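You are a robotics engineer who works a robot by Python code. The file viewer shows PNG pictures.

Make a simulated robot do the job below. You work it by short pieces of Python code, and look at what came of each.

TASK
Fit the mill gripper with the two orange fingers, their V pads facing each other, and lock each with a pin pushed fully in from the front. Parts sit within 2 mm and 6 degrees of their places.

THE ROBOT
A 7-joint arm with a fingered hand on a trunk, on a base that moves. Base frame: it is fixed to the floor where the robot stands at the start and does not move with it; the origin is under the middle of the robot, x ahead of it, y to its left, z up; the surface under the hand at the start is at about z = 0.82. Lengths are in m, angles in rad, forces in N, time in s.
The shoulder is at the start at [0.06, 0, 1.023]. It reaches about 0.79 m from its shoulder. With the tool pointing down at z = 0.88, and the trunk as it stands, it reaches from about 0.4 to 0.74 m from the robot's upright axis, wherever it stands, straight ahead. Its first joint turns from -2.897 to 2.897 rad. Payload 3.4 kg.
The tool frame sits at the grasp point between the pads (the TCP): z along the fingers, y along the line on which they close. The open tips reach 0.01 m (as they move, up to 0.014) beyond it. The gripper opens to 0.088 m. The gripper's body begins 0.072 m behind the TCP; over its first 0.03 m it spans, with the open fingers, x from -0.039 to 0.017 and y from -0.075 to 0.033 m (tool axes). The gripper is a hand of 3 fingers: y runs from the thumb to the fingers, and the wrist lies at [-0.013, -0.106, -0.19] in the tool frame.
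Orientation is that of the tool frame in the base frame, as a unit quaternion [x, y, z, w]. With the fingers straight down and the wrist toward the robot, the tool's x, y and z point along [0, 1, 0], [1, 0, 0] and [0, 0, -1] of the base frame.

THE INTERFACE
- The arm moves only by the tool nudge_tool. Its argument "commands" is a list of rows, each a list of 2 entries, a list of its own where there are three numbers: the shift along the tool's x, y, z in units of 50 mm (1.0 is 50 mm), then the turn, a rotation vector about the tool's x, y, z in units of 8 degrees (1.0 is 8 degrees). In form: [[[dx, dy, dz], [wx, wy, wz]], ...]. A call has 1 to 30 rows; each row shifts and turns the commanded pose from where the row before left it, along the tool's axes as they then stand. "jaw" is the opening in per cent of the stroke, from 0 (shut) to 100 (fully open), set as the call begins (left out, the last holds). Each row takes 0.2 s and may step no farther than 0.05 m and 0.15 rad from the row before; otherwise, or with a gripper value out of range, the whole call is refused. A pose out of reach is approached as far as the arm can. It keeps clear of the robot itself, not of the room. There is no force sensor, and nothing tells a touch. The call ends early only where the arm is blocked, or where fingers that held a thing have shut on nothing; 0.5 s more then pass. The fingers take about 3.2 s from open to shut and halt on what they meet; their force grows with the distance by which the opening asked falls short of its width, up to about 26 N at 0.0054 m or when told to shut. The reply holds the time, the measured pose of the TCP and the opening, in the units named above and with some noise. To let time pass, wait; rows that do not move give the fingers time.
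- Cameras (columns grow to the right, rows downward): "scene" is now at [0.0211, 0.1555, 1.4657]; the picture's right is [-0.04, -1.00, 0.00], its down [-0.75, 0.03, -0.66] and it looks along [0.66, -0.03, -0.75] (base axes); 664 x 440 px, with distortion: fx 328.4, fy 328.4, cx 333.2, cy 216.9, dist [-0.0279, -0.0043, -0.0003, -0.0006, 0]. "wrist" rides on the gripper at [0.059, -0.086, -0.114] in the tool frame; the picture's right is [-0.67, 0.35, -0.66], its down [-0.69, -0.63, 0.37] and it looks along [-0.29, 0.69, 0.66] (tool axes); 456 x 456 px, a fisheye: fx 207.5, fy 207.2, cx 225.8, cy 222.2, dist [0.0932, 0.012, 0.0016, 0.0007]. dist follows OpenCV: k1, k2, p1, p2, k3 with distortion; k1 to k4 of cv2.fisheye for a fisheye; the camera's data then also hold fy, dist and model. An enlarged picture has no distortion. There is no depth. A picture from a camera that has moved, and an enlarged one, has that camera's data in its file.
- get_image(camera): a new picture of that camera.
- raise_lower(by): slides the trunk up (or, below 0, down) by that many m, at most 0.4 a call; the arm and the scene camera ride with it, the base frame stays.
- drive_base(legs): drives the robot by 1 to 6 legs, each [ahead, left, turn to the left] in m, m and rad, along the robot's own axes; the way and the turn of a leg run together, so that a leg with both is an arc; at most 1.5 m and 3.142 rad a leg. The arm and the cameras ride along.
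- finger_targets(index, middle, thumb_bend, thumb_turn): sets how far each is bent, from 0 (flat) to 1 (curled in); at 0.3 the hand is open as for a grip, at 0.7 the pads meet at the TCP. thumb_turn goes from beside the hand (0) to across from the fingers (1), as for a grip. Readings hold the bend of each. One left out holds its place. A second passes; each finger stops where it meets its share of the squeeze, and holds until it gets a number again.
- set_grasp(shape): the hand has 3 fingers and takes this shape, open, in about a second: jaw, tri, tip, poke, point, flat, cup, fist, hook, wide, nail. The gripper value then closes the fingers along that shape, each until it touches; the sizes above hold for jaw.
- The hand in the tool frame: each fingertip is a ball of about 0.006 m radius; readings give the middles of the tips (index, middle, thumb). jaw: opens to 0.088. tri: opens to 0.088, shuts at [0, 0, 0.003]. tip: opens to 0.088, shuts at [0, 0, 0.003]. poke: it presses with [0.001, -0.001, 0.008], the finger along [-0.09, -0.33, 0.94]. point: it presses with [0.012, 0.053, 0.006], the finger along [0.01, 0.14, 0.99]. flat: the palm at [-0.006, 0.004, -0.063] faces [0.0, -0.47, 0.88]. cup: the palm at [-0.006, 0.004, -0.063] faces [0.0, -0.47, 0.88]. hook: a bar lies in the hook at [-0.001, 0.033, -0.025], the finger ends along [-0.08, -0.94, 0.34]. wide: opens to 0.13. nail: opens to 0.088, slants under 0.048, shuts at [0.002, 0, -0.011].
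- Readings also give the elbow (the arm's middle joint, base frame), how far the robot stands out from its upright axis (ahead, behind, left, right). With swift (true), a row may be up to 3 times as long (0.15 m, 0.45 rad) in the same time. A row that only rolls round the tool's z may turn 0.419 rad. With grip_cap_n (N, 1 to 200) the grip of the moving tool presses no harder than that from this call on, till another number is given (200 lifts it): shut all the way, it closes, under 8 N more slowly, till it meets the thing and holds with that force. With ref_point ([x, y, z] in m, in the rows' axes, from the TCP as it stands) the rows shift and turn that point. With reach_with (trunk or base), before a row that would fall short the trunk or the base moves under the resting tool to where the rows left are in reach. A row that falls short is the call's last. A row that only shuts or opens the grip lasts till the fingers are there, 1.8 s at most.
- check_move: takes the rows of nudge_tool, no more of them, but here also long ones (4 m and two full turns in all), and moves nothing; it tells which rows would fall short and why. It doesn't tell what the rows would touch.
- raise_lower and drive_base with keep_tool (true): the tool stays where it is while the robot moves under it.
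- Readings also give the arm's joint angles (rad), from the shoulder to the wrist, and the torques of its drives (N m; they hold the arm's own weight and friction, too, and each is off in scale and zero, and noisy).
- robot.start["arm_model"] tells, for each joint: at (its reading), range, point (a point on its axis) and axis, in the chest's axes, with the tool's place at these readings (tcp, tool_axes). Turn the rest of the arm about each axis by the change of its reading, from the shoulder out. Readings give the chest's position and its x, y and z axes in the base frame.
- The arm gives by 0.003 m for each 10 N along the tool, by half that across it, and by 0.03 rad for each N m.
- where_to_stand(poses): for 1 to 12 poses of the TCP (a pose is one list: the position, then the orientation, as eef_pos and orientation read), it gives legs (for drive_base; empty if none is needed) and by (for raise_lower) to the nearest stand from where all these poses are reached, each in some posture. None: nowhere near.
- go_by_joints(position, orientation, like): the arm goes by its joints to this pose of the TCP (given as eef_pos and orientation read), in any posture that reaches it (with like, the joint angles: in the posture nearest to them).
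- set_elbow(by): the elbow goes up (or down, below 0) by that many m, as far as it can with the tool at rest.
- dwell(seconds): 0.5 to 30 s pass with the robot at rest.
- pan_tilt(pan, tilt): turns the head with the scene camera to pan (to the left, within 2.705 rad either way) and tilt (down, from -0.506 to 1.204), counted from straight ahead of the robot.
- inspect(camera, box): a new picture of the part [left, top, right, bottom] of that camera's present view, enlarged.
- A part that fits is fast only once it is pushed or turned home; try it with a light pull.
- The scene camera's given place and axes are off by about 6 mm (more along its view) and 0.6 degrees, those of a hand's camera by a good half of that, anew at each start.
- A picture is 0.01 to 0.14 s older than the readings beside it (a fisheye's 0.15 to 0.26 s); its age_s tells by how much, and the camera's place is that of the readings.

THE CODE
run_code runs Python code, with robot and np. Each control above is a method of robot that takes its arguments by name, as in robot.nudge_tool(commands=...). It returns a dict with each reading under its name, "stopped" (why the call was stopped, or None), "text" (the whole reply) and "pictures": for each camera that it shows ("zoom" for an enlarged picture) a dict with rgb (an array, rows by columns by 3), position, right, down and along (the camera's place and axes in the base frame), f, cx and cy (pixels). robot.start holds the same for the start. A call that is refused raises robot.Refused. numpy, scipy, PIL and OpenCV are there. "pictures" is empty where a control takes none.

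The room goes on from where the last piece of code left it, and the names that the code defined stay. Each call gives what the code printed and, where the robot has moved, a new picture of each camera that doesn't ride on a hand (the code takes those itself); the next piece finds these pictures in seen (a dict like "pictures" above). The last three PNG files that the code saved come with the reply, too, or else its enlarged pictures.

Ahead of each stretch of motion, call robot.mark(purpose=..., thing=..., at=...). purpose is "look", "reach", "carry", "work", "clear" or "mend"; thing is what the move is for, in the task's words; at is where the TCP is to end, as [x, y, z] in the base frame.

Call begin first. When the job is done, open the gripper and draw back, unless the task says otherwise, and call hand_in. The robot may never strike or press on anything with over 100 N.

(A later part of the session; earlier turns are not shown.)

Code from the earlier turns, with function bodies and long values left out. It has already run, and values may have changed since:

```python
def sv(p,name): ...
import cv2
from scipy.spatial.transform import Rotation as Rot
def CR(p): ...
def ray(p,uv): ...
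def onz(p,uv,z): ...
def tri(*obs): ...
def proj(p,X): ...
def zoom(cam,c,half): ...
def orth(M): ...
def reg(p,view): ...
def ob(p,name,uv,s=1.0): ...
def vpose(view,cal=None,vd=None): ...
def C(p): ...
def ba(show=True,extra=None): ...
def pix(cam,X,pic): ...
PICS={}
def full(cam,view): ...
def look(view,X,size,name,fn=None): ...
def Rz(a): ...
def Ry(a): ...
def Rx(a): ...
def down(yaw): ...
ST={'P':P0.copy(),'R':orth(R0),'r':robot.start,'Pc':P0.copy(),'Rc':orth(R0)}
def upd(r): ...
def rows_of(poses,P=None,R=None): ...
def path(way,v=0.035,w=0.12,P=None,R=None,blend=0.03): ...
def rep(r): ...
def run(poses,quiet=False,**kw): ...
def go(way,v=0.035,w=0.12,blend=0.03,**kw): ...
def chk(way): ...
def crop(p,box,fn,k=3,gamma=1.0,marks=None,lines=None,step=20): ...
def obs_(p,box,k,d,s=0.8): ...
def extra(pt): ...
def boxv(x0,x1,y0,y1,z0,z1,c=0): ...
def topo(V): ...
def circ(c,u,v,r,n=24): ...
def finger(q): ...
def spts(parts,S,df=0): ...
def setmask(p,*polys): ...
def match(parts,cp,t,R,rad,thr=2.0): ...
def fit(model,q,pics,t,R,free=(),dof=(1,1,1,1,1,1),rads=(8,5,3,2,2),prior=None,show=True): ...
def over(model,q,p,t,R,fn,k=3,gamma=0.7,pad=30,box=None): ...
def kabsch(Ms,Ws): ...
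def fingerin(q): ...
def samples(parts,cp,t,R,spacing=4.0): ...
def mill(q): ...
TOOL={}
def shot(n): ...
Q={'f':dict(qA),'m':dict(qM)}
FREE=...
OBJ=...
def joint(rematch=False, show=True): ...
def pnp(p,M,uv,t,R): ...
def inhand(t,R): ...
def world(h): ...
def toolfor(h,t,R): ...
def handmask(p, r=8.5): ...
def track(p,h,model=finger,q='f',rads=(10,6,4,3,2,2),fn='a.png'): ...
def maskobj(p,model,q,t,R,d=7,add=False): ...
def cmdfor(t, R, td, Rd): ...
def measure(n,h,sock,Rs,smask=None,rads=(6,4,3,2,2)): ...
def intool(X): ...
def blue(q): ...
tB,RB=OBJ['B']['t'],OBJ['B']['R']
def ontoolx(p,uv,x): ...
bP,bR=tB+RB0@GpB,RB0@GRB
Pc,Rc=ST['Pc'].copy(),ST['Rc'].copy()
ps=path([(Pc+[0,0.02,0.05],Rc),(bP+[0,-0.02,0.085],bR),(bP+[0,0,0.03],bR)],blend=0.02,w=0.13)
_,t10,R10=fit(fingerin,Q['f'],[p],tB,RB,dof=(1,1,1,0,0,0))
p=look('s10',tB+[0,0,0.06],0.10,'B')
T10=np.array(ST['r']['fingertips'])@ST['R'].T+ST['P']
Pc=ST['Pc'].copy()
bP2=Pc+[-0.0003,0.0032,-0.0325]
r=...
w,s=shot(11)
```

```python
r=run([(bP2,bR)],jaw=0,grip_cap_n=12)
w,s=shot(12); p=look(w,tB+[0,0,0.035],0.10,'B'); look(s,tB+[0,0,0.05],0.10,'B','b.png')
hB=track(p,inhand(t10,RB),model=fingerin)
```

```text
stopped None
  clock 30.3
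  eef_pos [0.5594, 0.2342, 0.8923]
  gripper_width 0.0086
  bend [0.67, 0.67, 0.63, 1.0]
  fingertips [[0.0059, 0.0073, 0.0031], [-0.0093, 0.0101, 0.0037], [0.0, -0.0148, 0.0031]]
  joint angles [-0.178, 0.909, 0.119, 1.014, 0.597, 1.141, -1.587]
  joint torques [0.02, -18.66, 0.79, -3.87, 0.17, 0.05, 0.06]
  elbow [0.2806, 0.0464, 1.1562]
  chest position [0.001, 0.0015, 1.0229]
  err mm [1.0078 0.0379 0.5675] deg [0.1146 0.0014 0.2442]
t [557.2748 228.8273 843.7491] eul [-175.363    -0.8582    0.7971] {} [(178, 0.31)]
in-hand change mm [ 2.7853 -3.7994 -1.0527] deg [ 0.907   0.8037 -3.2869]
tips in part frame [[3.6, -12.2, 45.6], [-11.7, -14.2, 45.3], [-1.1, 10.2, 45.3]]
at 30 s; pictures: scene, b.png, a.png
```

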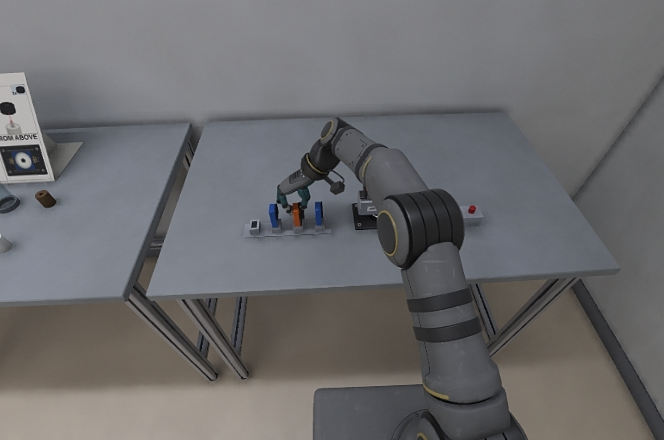

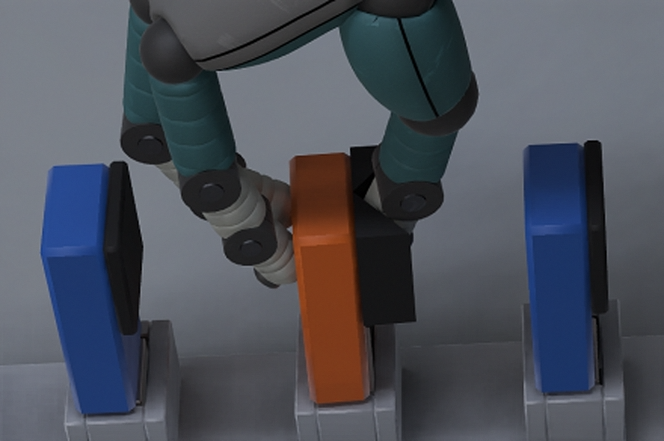

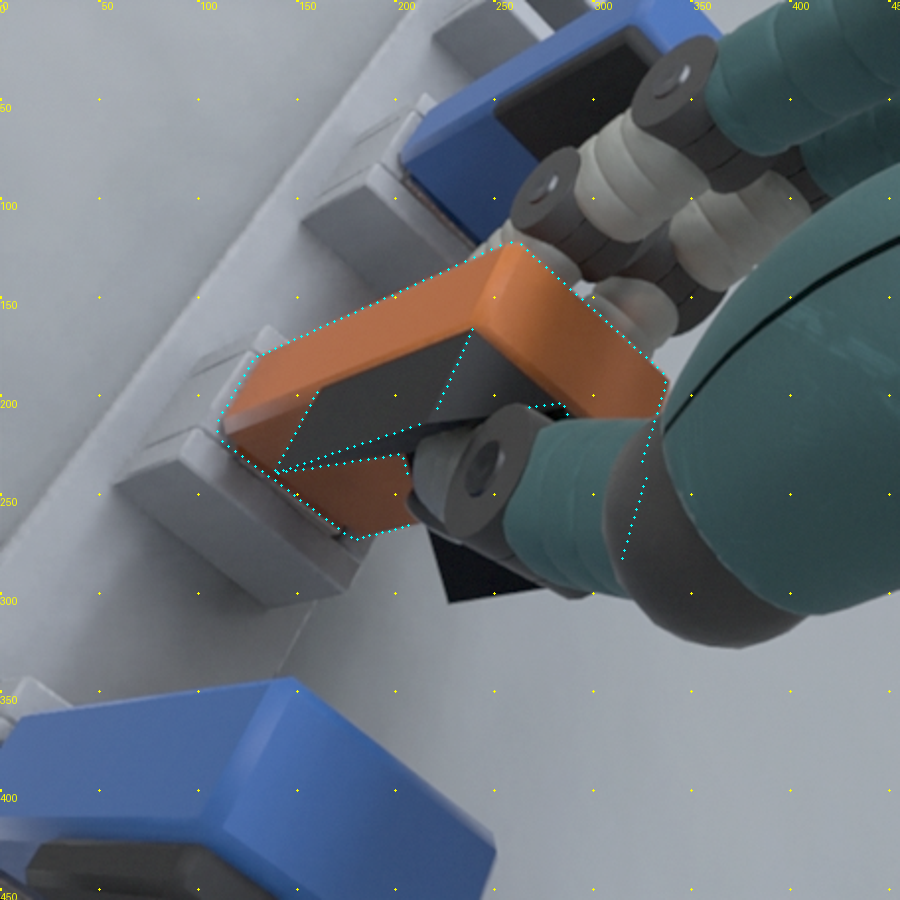

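```python
tM,RM=OBJ['M']['t'],OBJ['M']['R']; sL=tM+RM@[0,0.036,0]; sR=tM+RM@[0,-0.036,0]; RR=RM.copy(); RL=RM@Rz(180)
qP,qR=toolfor(hB,sR,RR)
robot.mark(purpose='carry',thing='orange finger to the right socket of the mill gripper',at=qP.tolist())
r=run([(bP2+[0,0,z],bR) for z in(0.003,0.008,0.015,0.024,0.036,0.054,0.072,0.084)])
w,s=shot(13); t,R=world(hB); p=look(w,t+R@[0,0,0.025],0.10,'B'); look(s,t+[0,0,0.03],0.10,'B','b.png')
hB=track(p,hB)
```

```text
stopped None
  clock 32.5
  eef_pos [0.5581, 0.2333, 0.9771]
  gripper_width 0.0082
  bend [0.66, 0.68, 0.63, 1.0]
  fingertips [[0.0024, 0.0079, 0.0043], [-0.0094, 0.0088, 0.003], [0.0, -0.0148, 0.0031]]
  joint angles [-0.19, 0.843, 0.115, 0.852, 0.56, 1.325, -1.445]
  joint torques [-0.23, -18.45, 1.4, -4.25, 0.38, 0.02, 0.07]
  elbow [0.2725, 0.0434, 1.1697]
  chest position [0.0011, 0.0015, 1.0229]
  err mm [-0.2922 -0.8621  1.3675] deg [ 0.1159 -0.1132  0.2442]
t [559.9558 230.595  929.4125] eul [175.7398   1.5409  -0.6683] {} [(274, 0.27)]
in-hand change mm [-3.9588  2.5582 -0.8546] deg [-1.3997 -2.3401  8.8834]
tips in part frame [[4.1, -10.7, 43.4], [-7.6, -12.8, 44.4], [-0.7, 11.6, 44.7]]
at 32 s; pictures: scene, b.png, a.png
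```

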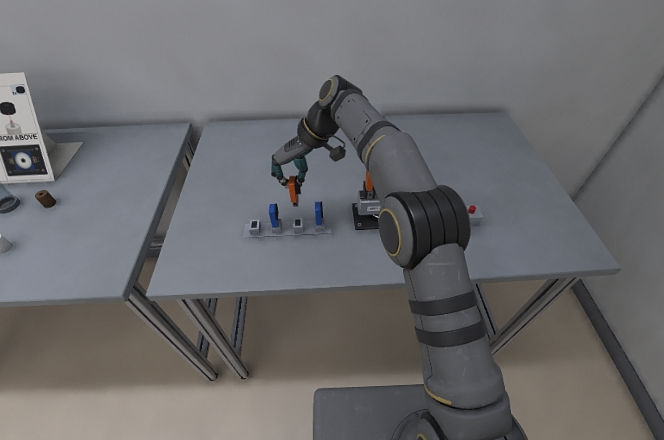

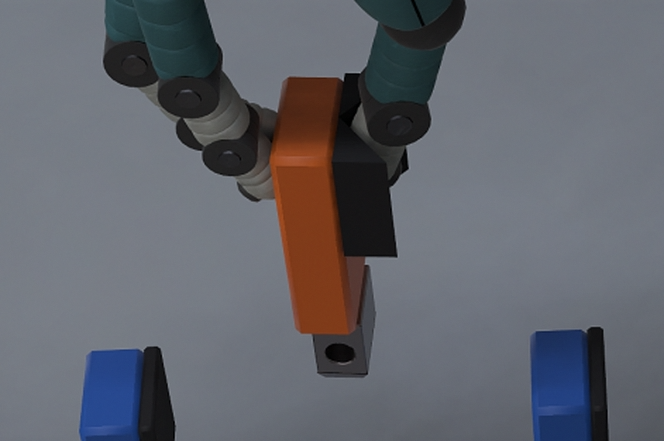

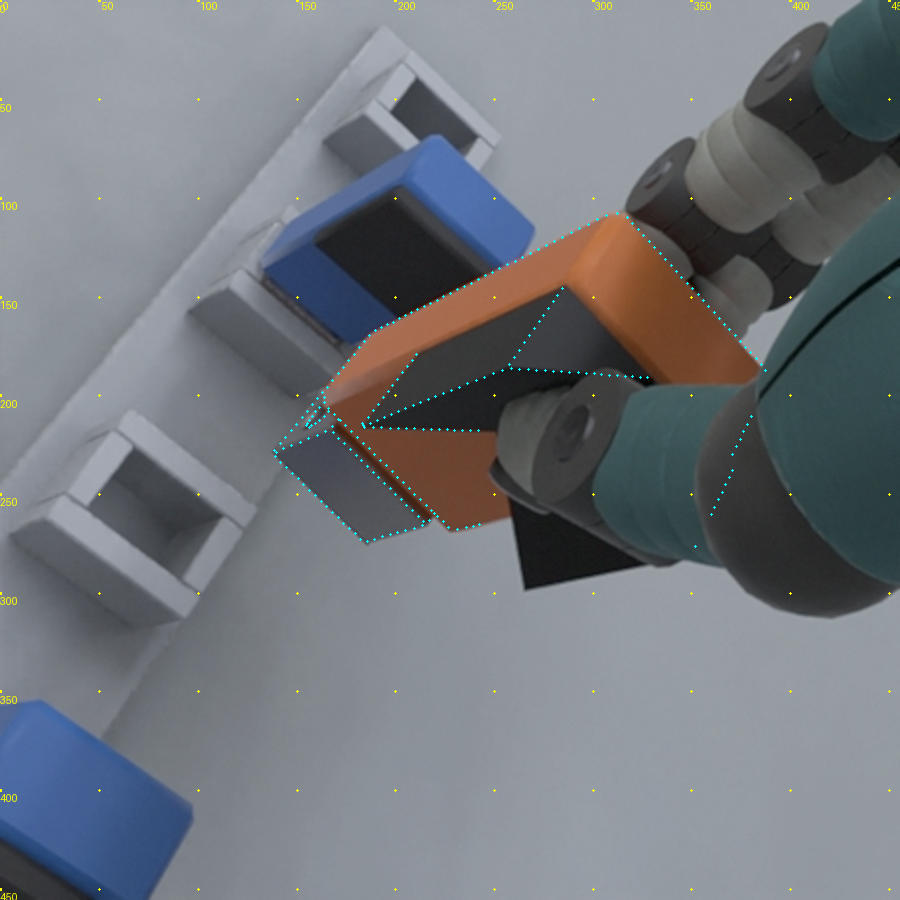

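```python
qP,qR=toolfor(hB,sR,RR)
way=[([0.535,0.14,1.015],down(25)),([0.535,0.03,1.015],down(-52)),(qP+[-0.03,0,0.037],qR),(qP+[0,0,0.032],qR)]
ps=path(way,w=0.14,blend=0.02); print(len(ps)); print(robot.check_move(commands=rows_of(ps))['text'])
```

```text
24
every row is in reach
fingertips at the last pose, as now bent (base frame): [[0.599, -0.029, 1.005], [0.588, -0.031, 1.005], [0.594, -0.006, 1.006]]
at 32 s; pictures: scene
```

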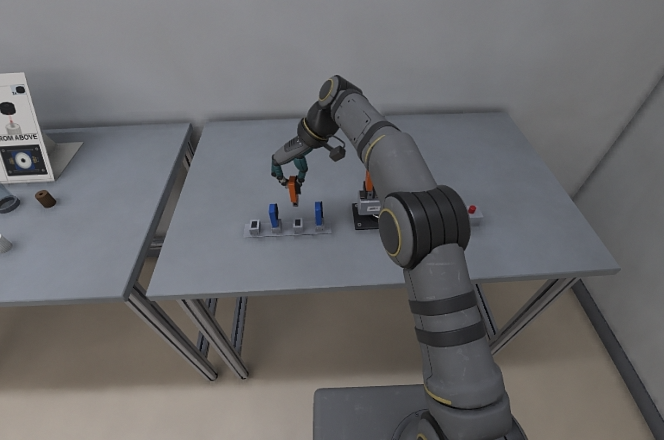

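```python
r=run(ps)
w,s=shot(14); t,R=world(hB); p=look(w,t+R@[0,0,0.015],0.10,'B'); look(s,t+[0,0,0.0],0.13,'B','c.png')
hB=track(p,hB)
p1=look(w,tM+[0,0,0.0],0.13,'socks','b.png')
```

```text
stopped None
  clock 37.8
  eef_pos [0.5958, -0.0215, 1.0106]
  gripper_width 0.0092
  bend [0.68, 0.67, 0.63, 1.0]
  fingertips [[0.0043, 0.0078, 0.0041], [-0.0098, 0.0103, 0.003], [-0.0008, -0.0154, 0.0023]]
  joint angles [-0.471, 0.792, -0.634, 0.944, -0.202, 1.41, 1.491]
  joint torques [-0.2, -17.23, -3.18, -3.78, -0.33, -0.16, 0.06]
  elbow [0.2527, 0.0757, 1.1863]
  chest position [0.0001, 0.0009, 1.0222]
  err mm [ 0.8406 -0.9537  3.1632] deg [-0.2584 -0.0496  0.283 ]
t [593.9464 -17.7455 961.9893] eul [ 6.8266 -1.5902  1.3677] {} [(275, 0.23)]
in-hand change mm [-0.9415 -1.0015  0.8821] deg [ 1.6748  1.6251 -5.2157]
tips in part frame [[7.1, -10.6, 44.7], [-6.9, -13.3, 45.9], [1.8, 12.5, 46.0]]
at 38 s; pictures: scene, c.png, a.png, b.png
```

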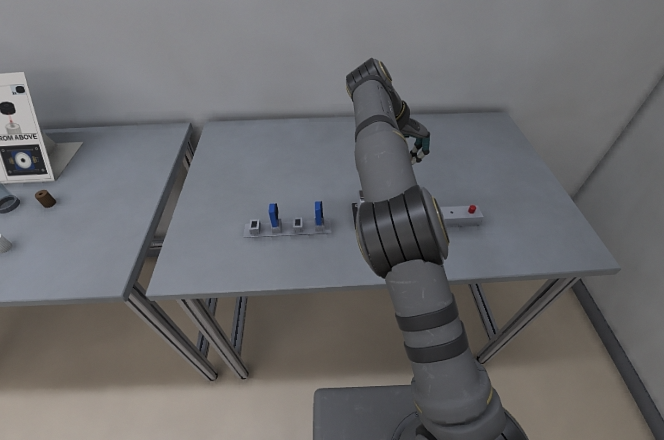

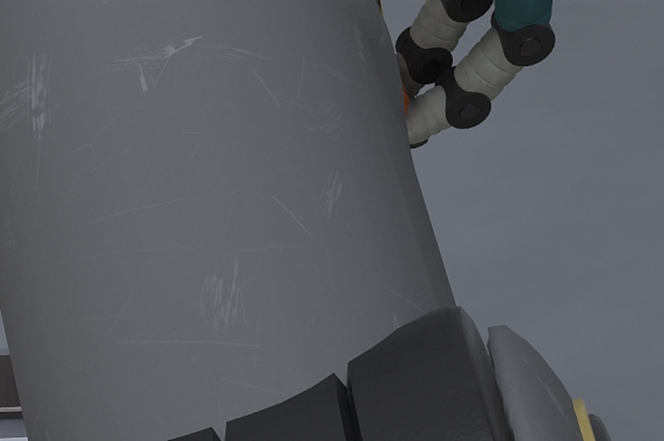

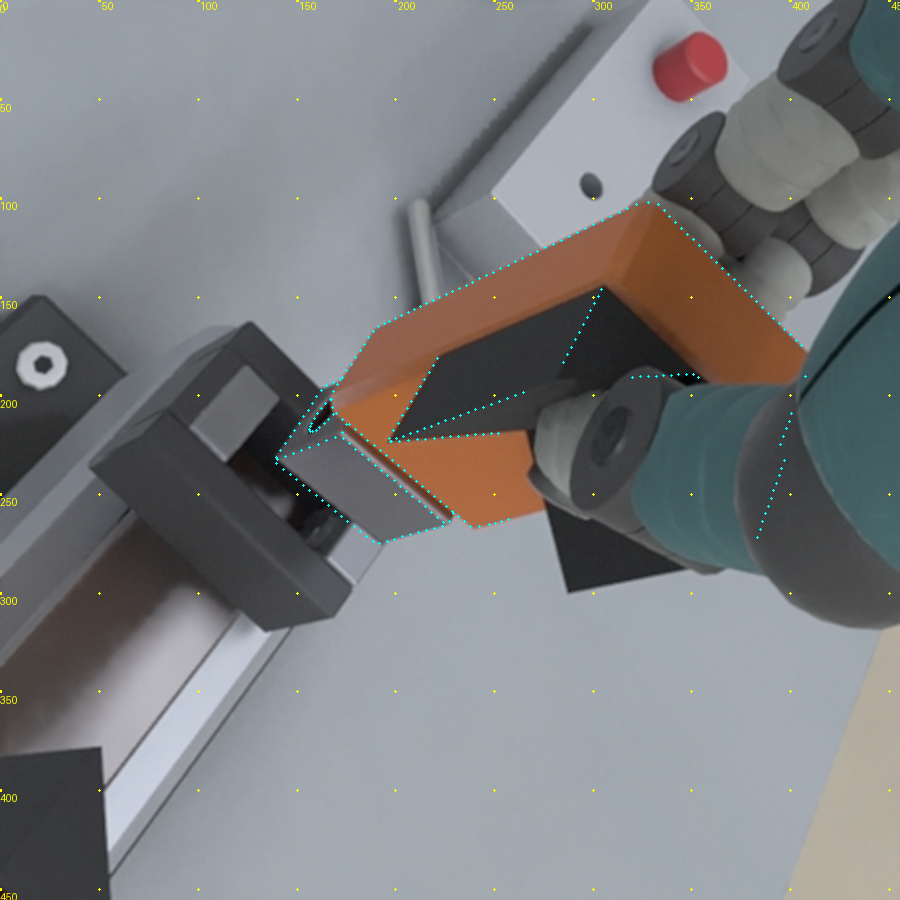

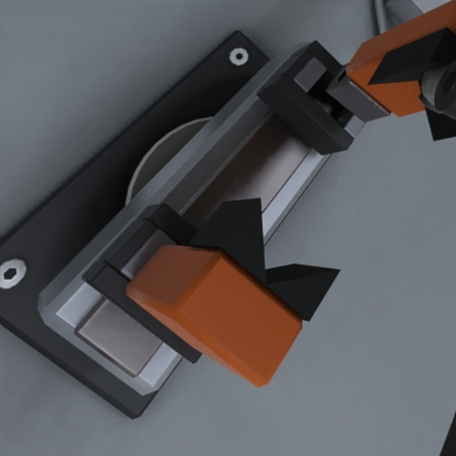

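```python
def xf(parts,t,R): return [(x[0],x[1]@R.T+t)+((R@x[2],) if len(x)>2 else ()) for x in parts]
def millA(q): return mill(q)+[('occ',x[1]) for x in xf(fingerin(Q['f']),np.array([0,36,0.]),Rz(180))]
def measure2(n,h,sock,Rs,rads=(8,6,4,3,2,2),new=True,dm=np.zeros(3)):
    w,s=shot(n) if new else ('w%d'%n,'s%d'%n); t,R=world(h)
    p2=look(w,t+R@[0,0,0.022],0.075,'F'); handmask(p2)
    t0,R0=t.copy(),R.copy()
    def fm(q): return finger(q)+[('occ',((x[1]/1000@RM.T+tM+dm)-t0)@R0*1000) for x in mill(Q['m']) if x[0]!='loop']
    _,t,R=fit(fm,Q['f'],[p2],t,R,rads=rads)
    p1=look(w,sock+[0,0,-0.005],0.07,'sock'); maskobj(p1,finger,Q['f'],t,R)
    p0=look(w,tM+[0,0,-0.005],0.11,'socks'); maskobj(p0,finger,Q['f'],t,R)
    _,tm,Rm=fit(millA,Q['m'],[p1,p0],tM+dm,RM,dof=(1,1,1,0,0,0),rads=(8,5,3,2,2))
    print('mill shift',(tm-tM)*1000)
    print('shoulder rel',RM.T@(t-sock-(tm-tM))*1000,'tip rel',RM.T@(t+R@[0,0,-.02]-sock-(tm-tM))*1000,'deg',np.degrees(Rot.from_matrix(R@Rs.T).as_rotvec()))
    print('tips in part frame',((np.array(ST['r']['fingertips'])@ST['R'].T+ST['P']-t)@R*1000).round(1).tolist())
    over(fm,Q['f'],p2,t,R,'a.png',box=[0,0,456,456],k=2); over(millA,Q['m'],p1,tm,RM,'b.png',box=[0,0,456,456],k=2,gamma=0.55); over(millA,Q['m'],p0,tm,RM,'c.png',box=[0,0,456,456],k=2,gamma=0.55)
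    return t,R,tm-tM
t14,R14,d14=measure2(14,hB,sR,RR,new=False)
look('w14',[0.575,-0.16,0.84],0.13,'pins')
```

```text
t [593.9524 -17.6971 962.035 ] eul [ 6.8871 -1.5995  1.4336] {} [(354, 0.27)]
t [593.6297  17.5661 928.0744] eul [1.312 0.    0.   ] {} [(285, 0.48), (235, 0.25)]
mill shift [ 0.3343 -0.9759  0.3299]
shoulder rel [-0.4849  0.7386 33.9605] tip rel [ 0.022   1.2909 13.9746] deg [ 1.5448 -1.4934  5.5944]
tips in part frame [[7.1, -10.6, 44.7], [-7.0, -13.2, 45.8], [1.8, 12.6, 45.9]]
at 38 s; pictures: a.png, b.png, c.png
```

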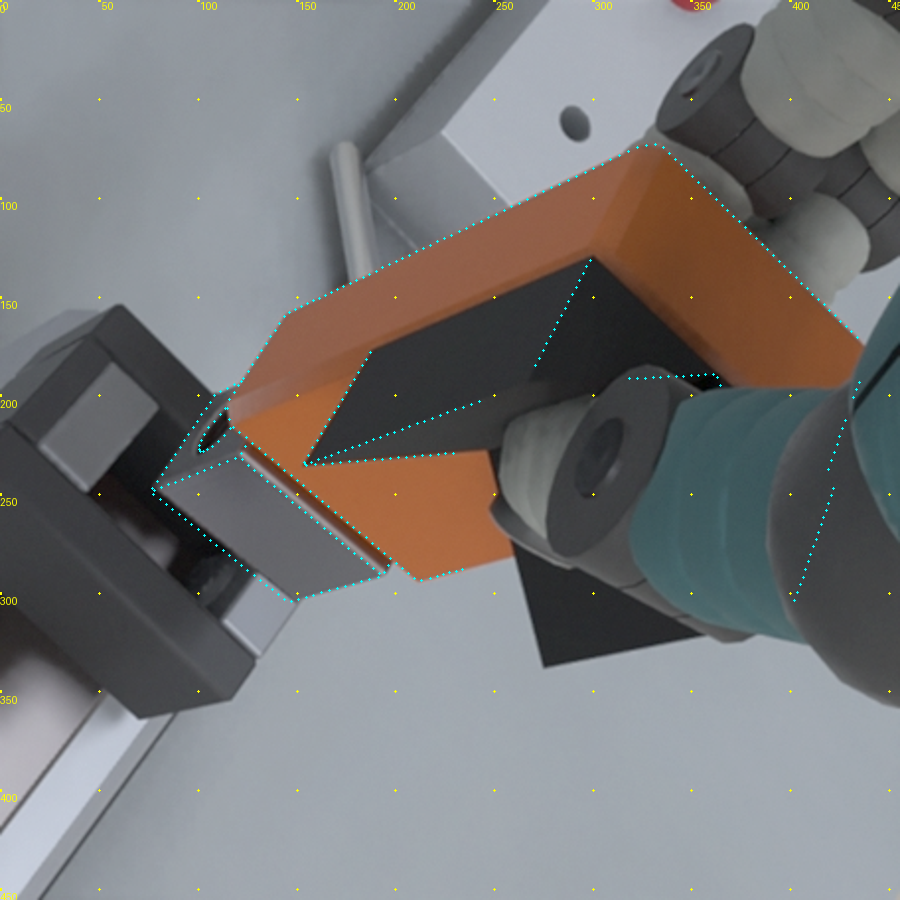

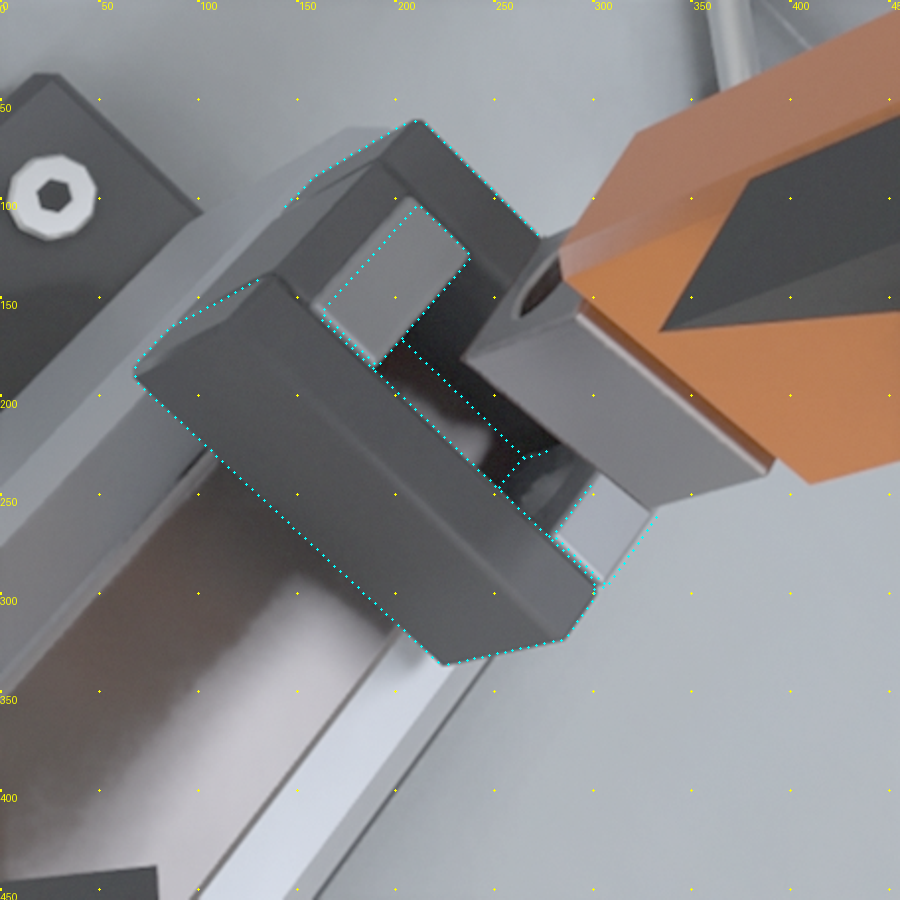

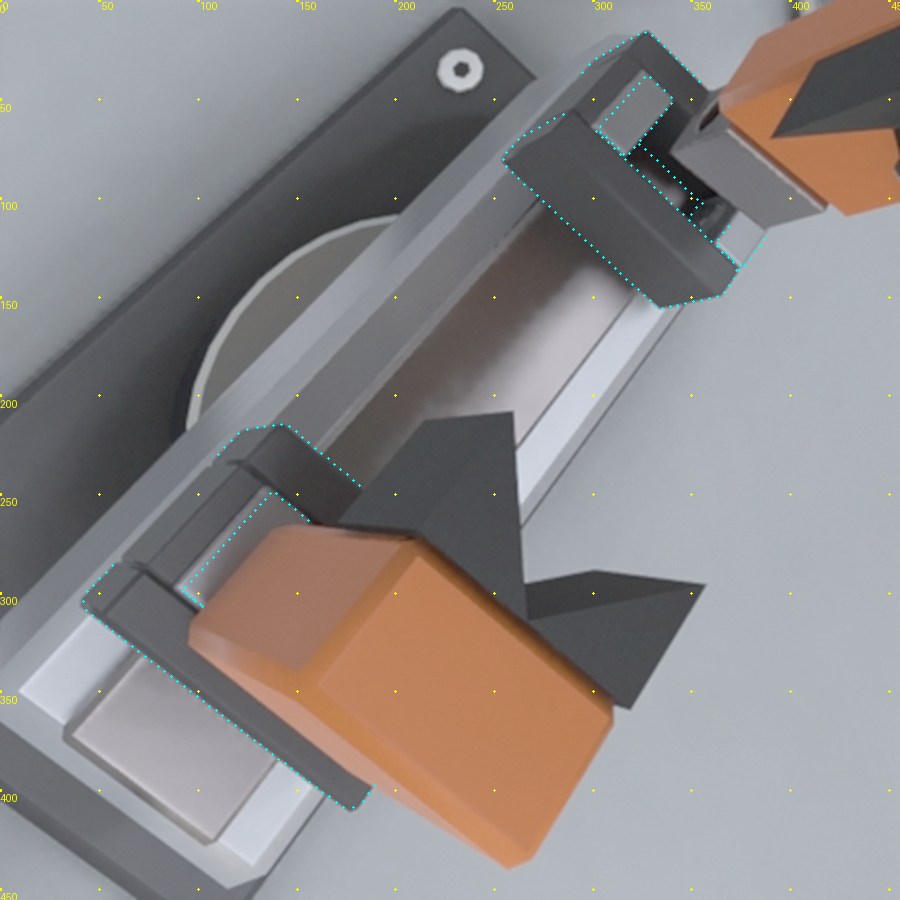

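```python
hB=inhand(t14,R14)
r=go([cmdfor(t14,R14,sR+d14+[0,0,0.022],RR)],v=0.007,w=0.05)
t15,R15,d15=measure2(15,hB,sR,RR,dm=d14)
```

```text
stopped None
  clock 39.0
  eef_pos [0.5973, -0.0208, 0.996]
  gripper_width 0.0092
  bend [0.68, 0.67, 0.63, 1.0]
  fingertips [[0.0043, 0.0078, 0.0041], [-0.0098, 0.0103, 0.003], [-0.0008, -0.0154, 0.0023]]
  joint angles [-0.429, 0.901, -0.634, 0.801, -0.178, 1.527, 1.553]
  joint torques [-0.05, -18.22, -3.6, -3.65, -0.33, 0.01, 0.08]
  elbow [0.2699, 0.0725, 1.1638]
  chest position [0.0002, 0.001, 1.0222]
  err mm [ 0.8903 -0.6104  0.4963] deg [ 0.2325 -0.1028  0.1352]
t [596.7077 -17.0889 948.1932] eul [ 2.7501 -1.685   1.5198] {} [(312, 0.34)]
t [594.5033  18.2238 928.0543] eul [1.312 0.    0.   ] {} [(188, 0.26), (194, 0.27)]
mill shift [ 1.2079 -0.3182  0.3098]
shoulder rel [ 1.3953  0.6461 20.1389] tip rel [1.9696 1.1911 0.1545] deg [ 1.5785 -1.63    1.4602]
tips in part frame [[5.9, -10.5, 44.0], [-8.2, -12.7, 45.6], [1.2, 12.8, 45.0]]
at 39 s; pictures: scene, a.png, b.png, c.png
```

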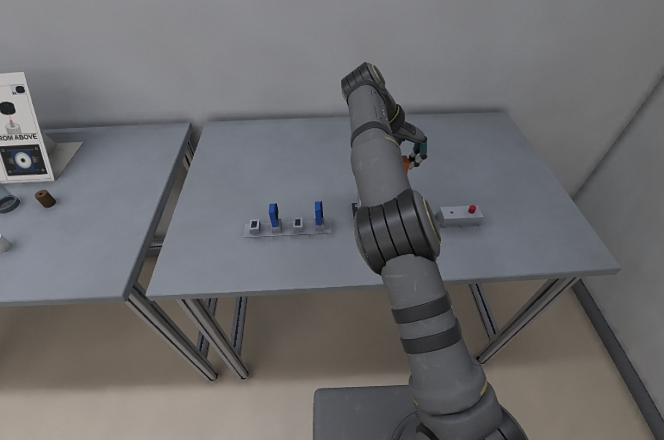

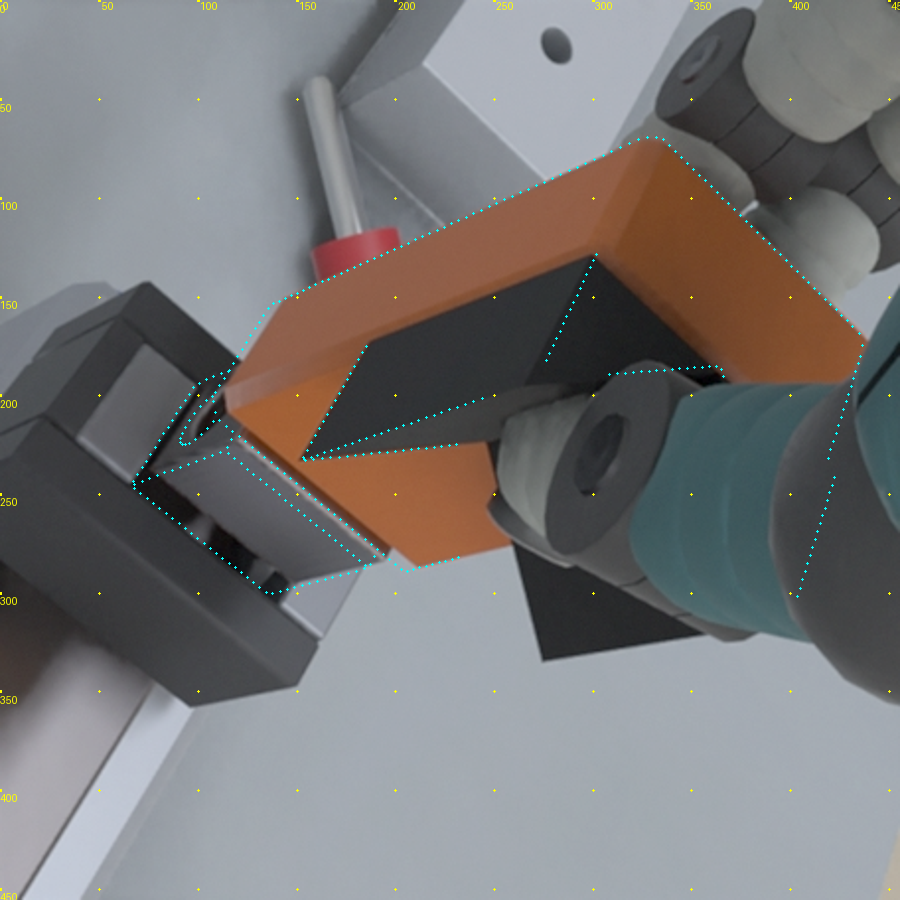

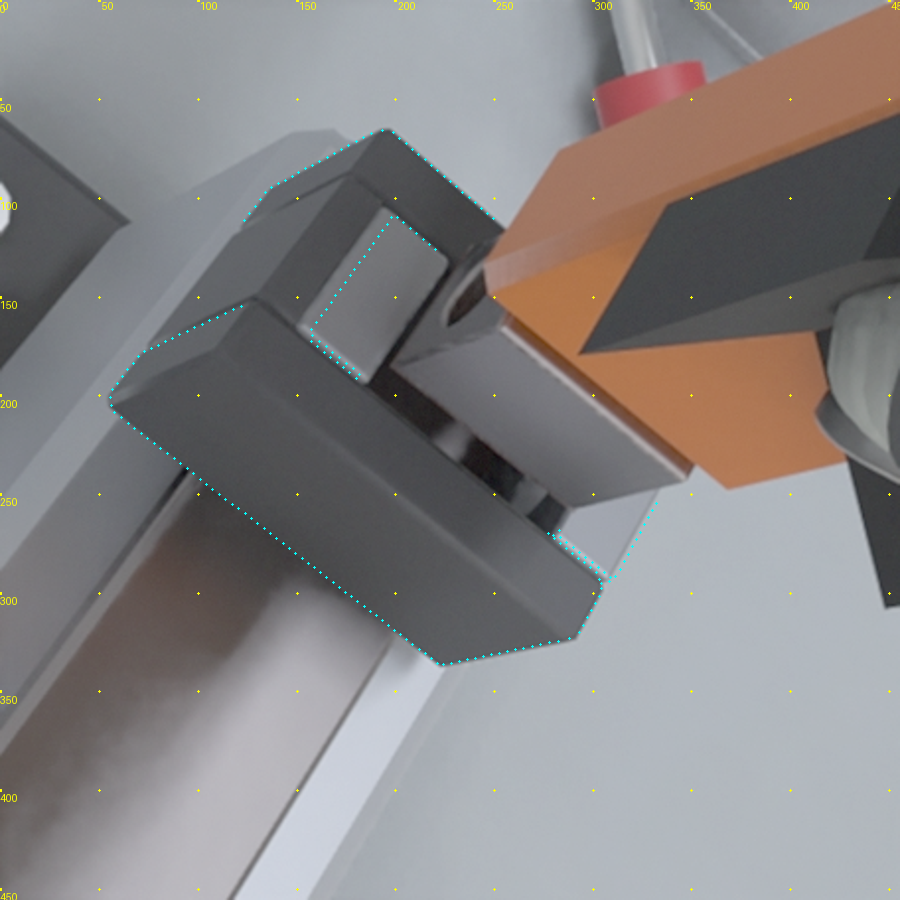

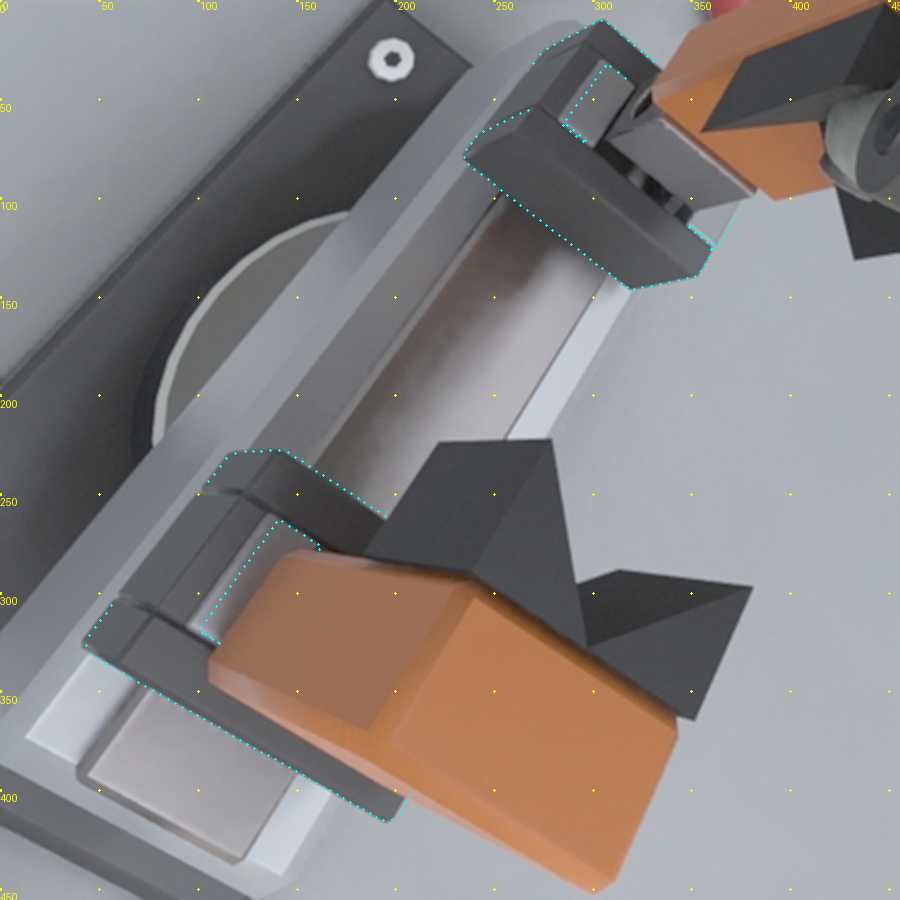

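```python
def mill(q):
    P=[]
    for s in(1,-1):
        y=s*q['s']
        P.append(('sil',boxv(-q['fx'],q['bx'],y+q['iy'],y+q['oy'],-q['h'],0,q['c'])))
        P.append(('sil',boxv(-q['fx'],q['bx'],y-q['oy'],y-q['iy'],-q['h'],0,q['c'])))
        P.append(('all',boxv(-q['ox'],-q['ix'],y-q['iy2'],y+q['iy2'],-q['h'],0)))
        P.append(('all',boxv(q['ix'],q['ob'],y-q['iy2'],y+q['iy2'],-q['h'],0)))
        P.append(('occ',boxv(q['ob'],q['bx'],y-q['iy']-1,y+q['iy']+1,-q['h'],0)))
        P.append(('loop',circ([-q['ox']-.05,y,q['hz']],[0,1,0],[0,0,1],q['hr']),np.array([-1,0,0])))
        P.append(('loop',circ([q['ix']-.05,y,q['hz']],[0,1,0],[0,0,1],q['hr']),np.array([-1,0,0])))
    return P
Q['m'].update(fx=17,ob=17.7,iy2=6.2); FREE['m']=FREE['m']+('fx','ob','iy2','c'); OBJ['M']['model']=mill
for k in('sock','socks'):
    maskobj(PICS['w14',k],fingerin,Q['f'],sL+d14,RL,d=9,add=True); OBJ['M']['pics'].append(PICS['w14',k])
OBJ['M']['pics'].append(PICS['w7','socks'])
OBJ['B14']=dict(model=finger,q='f',t=t14,R=R14,dof=(1,1,1,1,1,1),pics=[PICS['w14','F']])
joint.__code__=joint.__code__.replace(co_consts=tuple(c.replace(co_consts=tuple(0.0006 if (isinstance(k,float) and k==0.0003) else 0.0015 if (isinstance(k,float) and k==0.001) else k for k in c.co_consts)) if hasattr(c,'co_consts') else c for c in joint.__code__.co_consts))
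joint(rematch=True,show=False); joint(rematch=True)
tM,RM=OBJ['M']['t'],OBJ['M']['R']; sL=tM+RM@[0,0.036,0]; sR=tM+RM@[0,-0.036,0]; RR=RM.copy(); RL=RM@Rz(180)
P_,R_=TOOL[14][:2]; hB=(R_.T@(OBJ['B14']['t']-(vpose('w14')[0]-vpose('w14',vd={})[0])-P_),R_.T@OBJ['B14']['R'])
t15,R15,d15=measure2(15,hB,sR,RR,rads=(3,3,2,2),new=False)
```

```text
cal {'scene': array([-2.4018, -9.0214,  0.6714, -5.2103, -9.5533, -3.1832]), 'wrist': array([-1.1417, -3.0989,  0.5507,  6.7317, -2.244 ,  0.4993])}
s0 [-0.09 -0.03 -0.13  0.03 -0.08 -0.23]
s1 [ 0.12 -0.06  0.01 -0.04 -0.11  0.18]
s2 [ 0.17  0.03  0.11  0.13 -0.24  0.33]
s6 [-0.24 -0.06  0.02 -0.3   0.09 -0.39]
w0 [ 0.02 -0.07  0.17 -0.62  0.14 -1.47]
w1 [ 0.04 -0.45  1.39  0.72  0.39 -0.08]
w10 [-0.11 -0.01 -1.16 -0.5  -0.15  0.58]
w14 [-0.59  0.46  0.16 -0.49  0.16 -0.15]
w2 [ 0.27  0.15 -0.29 -0.49  0.55 -0.31]
w6 [-0.09 -0.43 -0.59  0.82 -0.27  0.4 ]
w7 [ 0.41  0.23  0.34  1.16 -1.01  1.08]
{'W': 13.95, 'yb': -8.82, 'yf': 5.2, 'H': 58.14, 'pw': 14.0, 'pd': 11.98, 'p0': 28.15, 'p1': 58.17, 'tw': 9.59, 'tt': 6.24, 'tl': 18.03, 'hz': -9.97, 'hr': 3.26}
{'s': 35.99, 'ix': 10.41, 'iy': 6.15, 'ox': 16.82, 'oy': 12.0, 'bx': 21.99, 'h': 22.73, 'hz': -9.4, 'hr': 3.37, 'fx': 16.89, 'ob': 17.88, 'iy2': 6.23, 'c': 0.48}
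A [439.2114 511.8801 829.5049] [173.8208  -0.1411 -76.2126] [('w1', 0.25), ('s1', 0.23), ('w2', 0.24), ('s2', 0.22)]
B [558.701  230.9215 843.5606] [-178.6475   -0.0925   -0.1523] [('w1', 0.14), ('w0', 0.24), ('s0', 0.16), ('s2', 0.17), ('w10', 0.23)]
M [593.5925  18.0803 926.253 ] [1.239 0.    0.   ] [('s1', 0.25), ('w0', 0.28), ('s2', 0.26), ('w6', 0.27), ('s6', 0.24), ('w14', 0.31), ('w14', 0.23), ('w7', 0.32)]
A6 [594.9827  55.8783 961.2535] [-178.1644   -0.7232   -2.5755] [('w6', 0.24), ('s6', 0.19)]
B14 [593.6733 -17.3546 960.3293] [ 6.7655 -1.6005  1.4932] [('w14', 0.26)]
t [594.9967 -16.5372 948.9995] eul [0.9456 0.4986 0.4555] {} [(188, 0.3)]
t [594.5143  18.2819 926.7494] eul [1.239 0.    0.   ] {} [(220, 0.26), (213, 0.26)]
mill shift [0.9218 0.2015 0.4964]
shoulder rel [-0.2706  1.1787 22.2501] tip rel [-0.4438  1.3386  2.2515] deg [ 0.4459  0.5072 -0.2954]
tips in part frame [[6.3, -11.8, 43.2], [-7.8, -14.4, 44.2], [0.8, 11.4, 44.4]]
at 39 s; pictures: a.png, b.png, c.png
```

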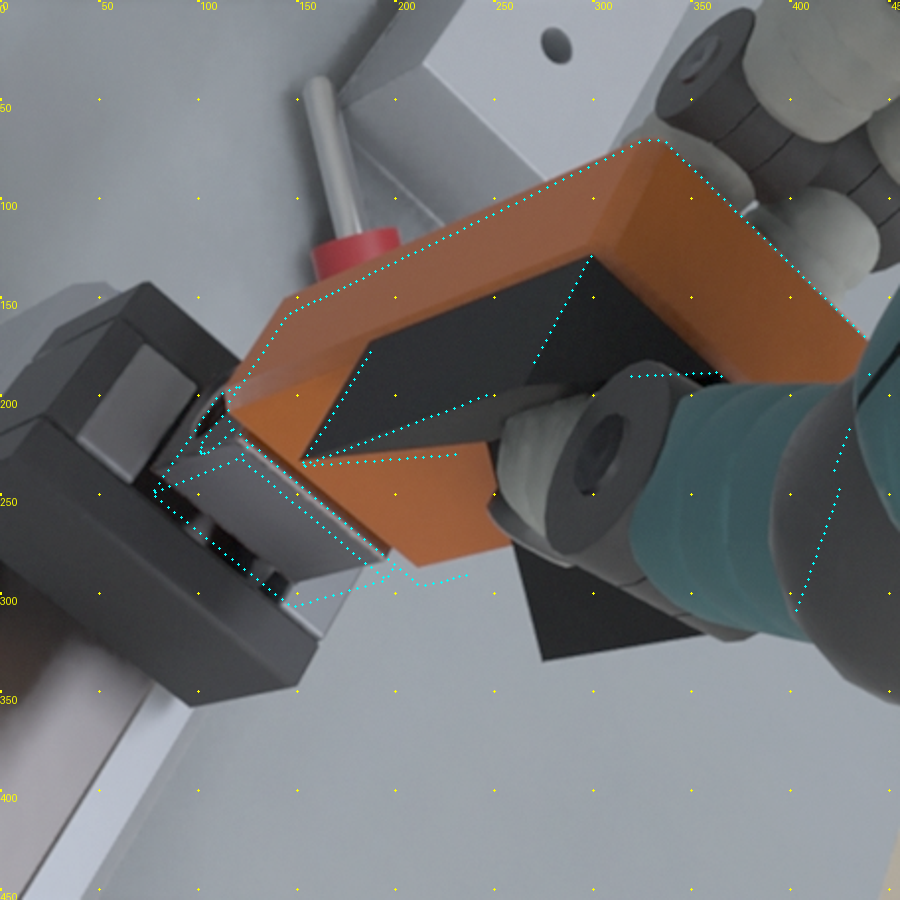

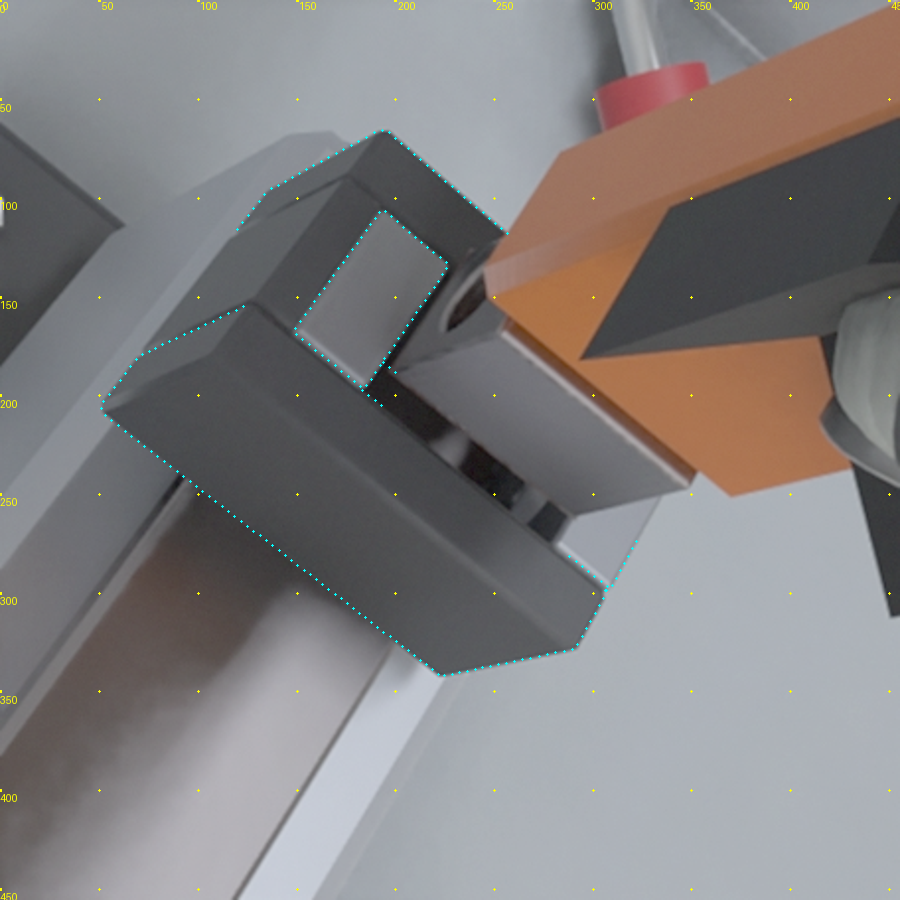

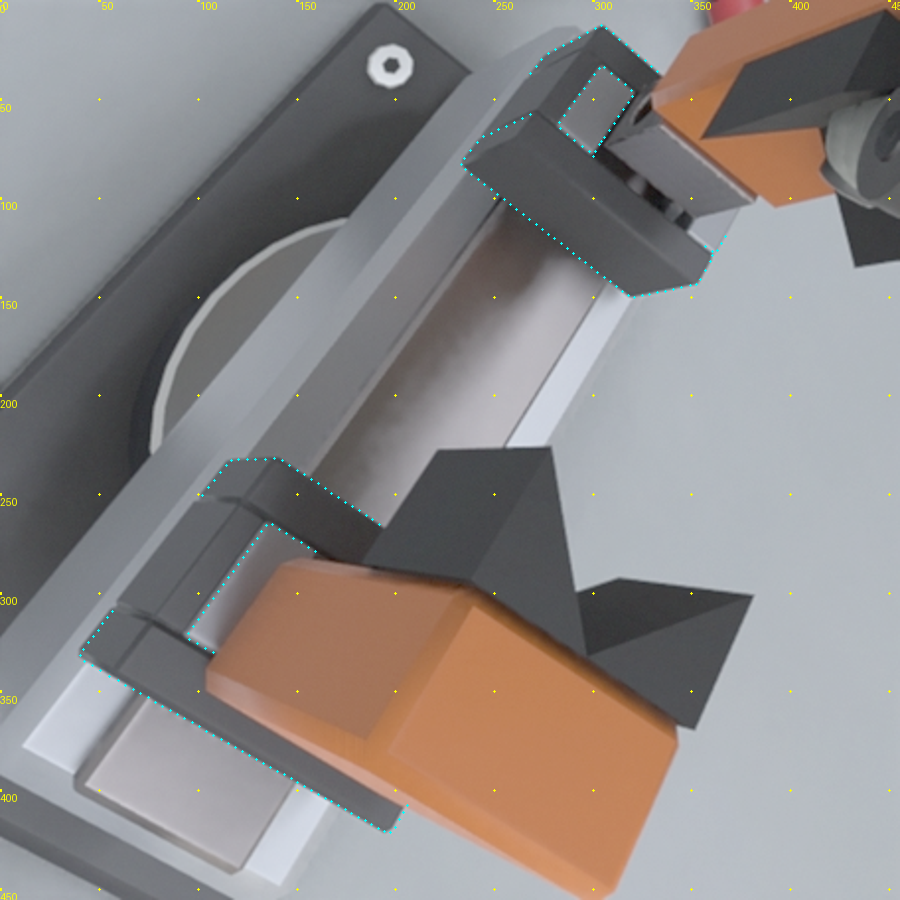

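```python
p=PICS['w15','F']
uv=np.array([(302,462),(543,661),(593,254),(369,344),(487,441),(152,469),(293,583),(385,560)])/(900/456)-0.5
t,R=pnp(p,[[14,17.2,28.15],[-14,17.2,28.15],[14,5.2,58.17],[14,5.2,28.15],[0,5.2,28.15],[9.6,6.2,-18],[-9.6,6.2,-18],[-9.6,6.2,0]],uv,t15,R15)
_hm=handmask
def handmask(p,r=6.5):
    a=p['rgb'].astype(float); teal=(a[...,1]>a[...,0]*1.35+4)&(a[...,2]>a[...,0]*1.35+4)&(a[...,2]<a[...,1]*1.3)
    m=cv2.dilate(cv2.morphologyEx(teal.astype(np.uint8),cv2.MORPH_OPEN,np.ones((5,5))),np.ones((11,11)))
    cp=C(p); th=np.array(ST['r']['fingertips'][2])
    for d,rr in(([0,0,0],8),([0,-.004,-.008],9),([0,-.009,-.016],10.5),([0,-.012,-.043],12)):
        X=ST['P']+ST['R']@(th+d); u=proj(cp,X)[0]; cv2.circle(m,(int(u[0]),int(u[1])),int(rr/1000*p['f']/((X-cp['position'])@cp['along'])),1,-1)
    p['mask']=m>0
t15,R15,d15=measure2(15,inhand(t,R),sR,RR,rads=(3,2,2),new=False)
```

```text
t [596.2915 -17.9335 948.6332] eul [ 2.1332 -0.5981 -0.8689] {} [(375, 0.26)]
t [594.5036  18.2896 926.716 ] eul [1.239 0.    0.   ] {} [(250, 0.26), (223, 0.27)]
mill shift [0.911  0.2093 0.463 ]
shoulder rel [ 1.0042 -0.2533 21.9171] tip rel [ 1.2177 -0.5533  1.9205] deg [-0.851  -0.6234  0.8896]
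tips in part frame [[5.6, -11.4, 43.2], [-8.5, -13.8, 44.4], [0.7, 11.8, 45.0]]
at 39 s; pictures: a.png, b.png, c.png
```

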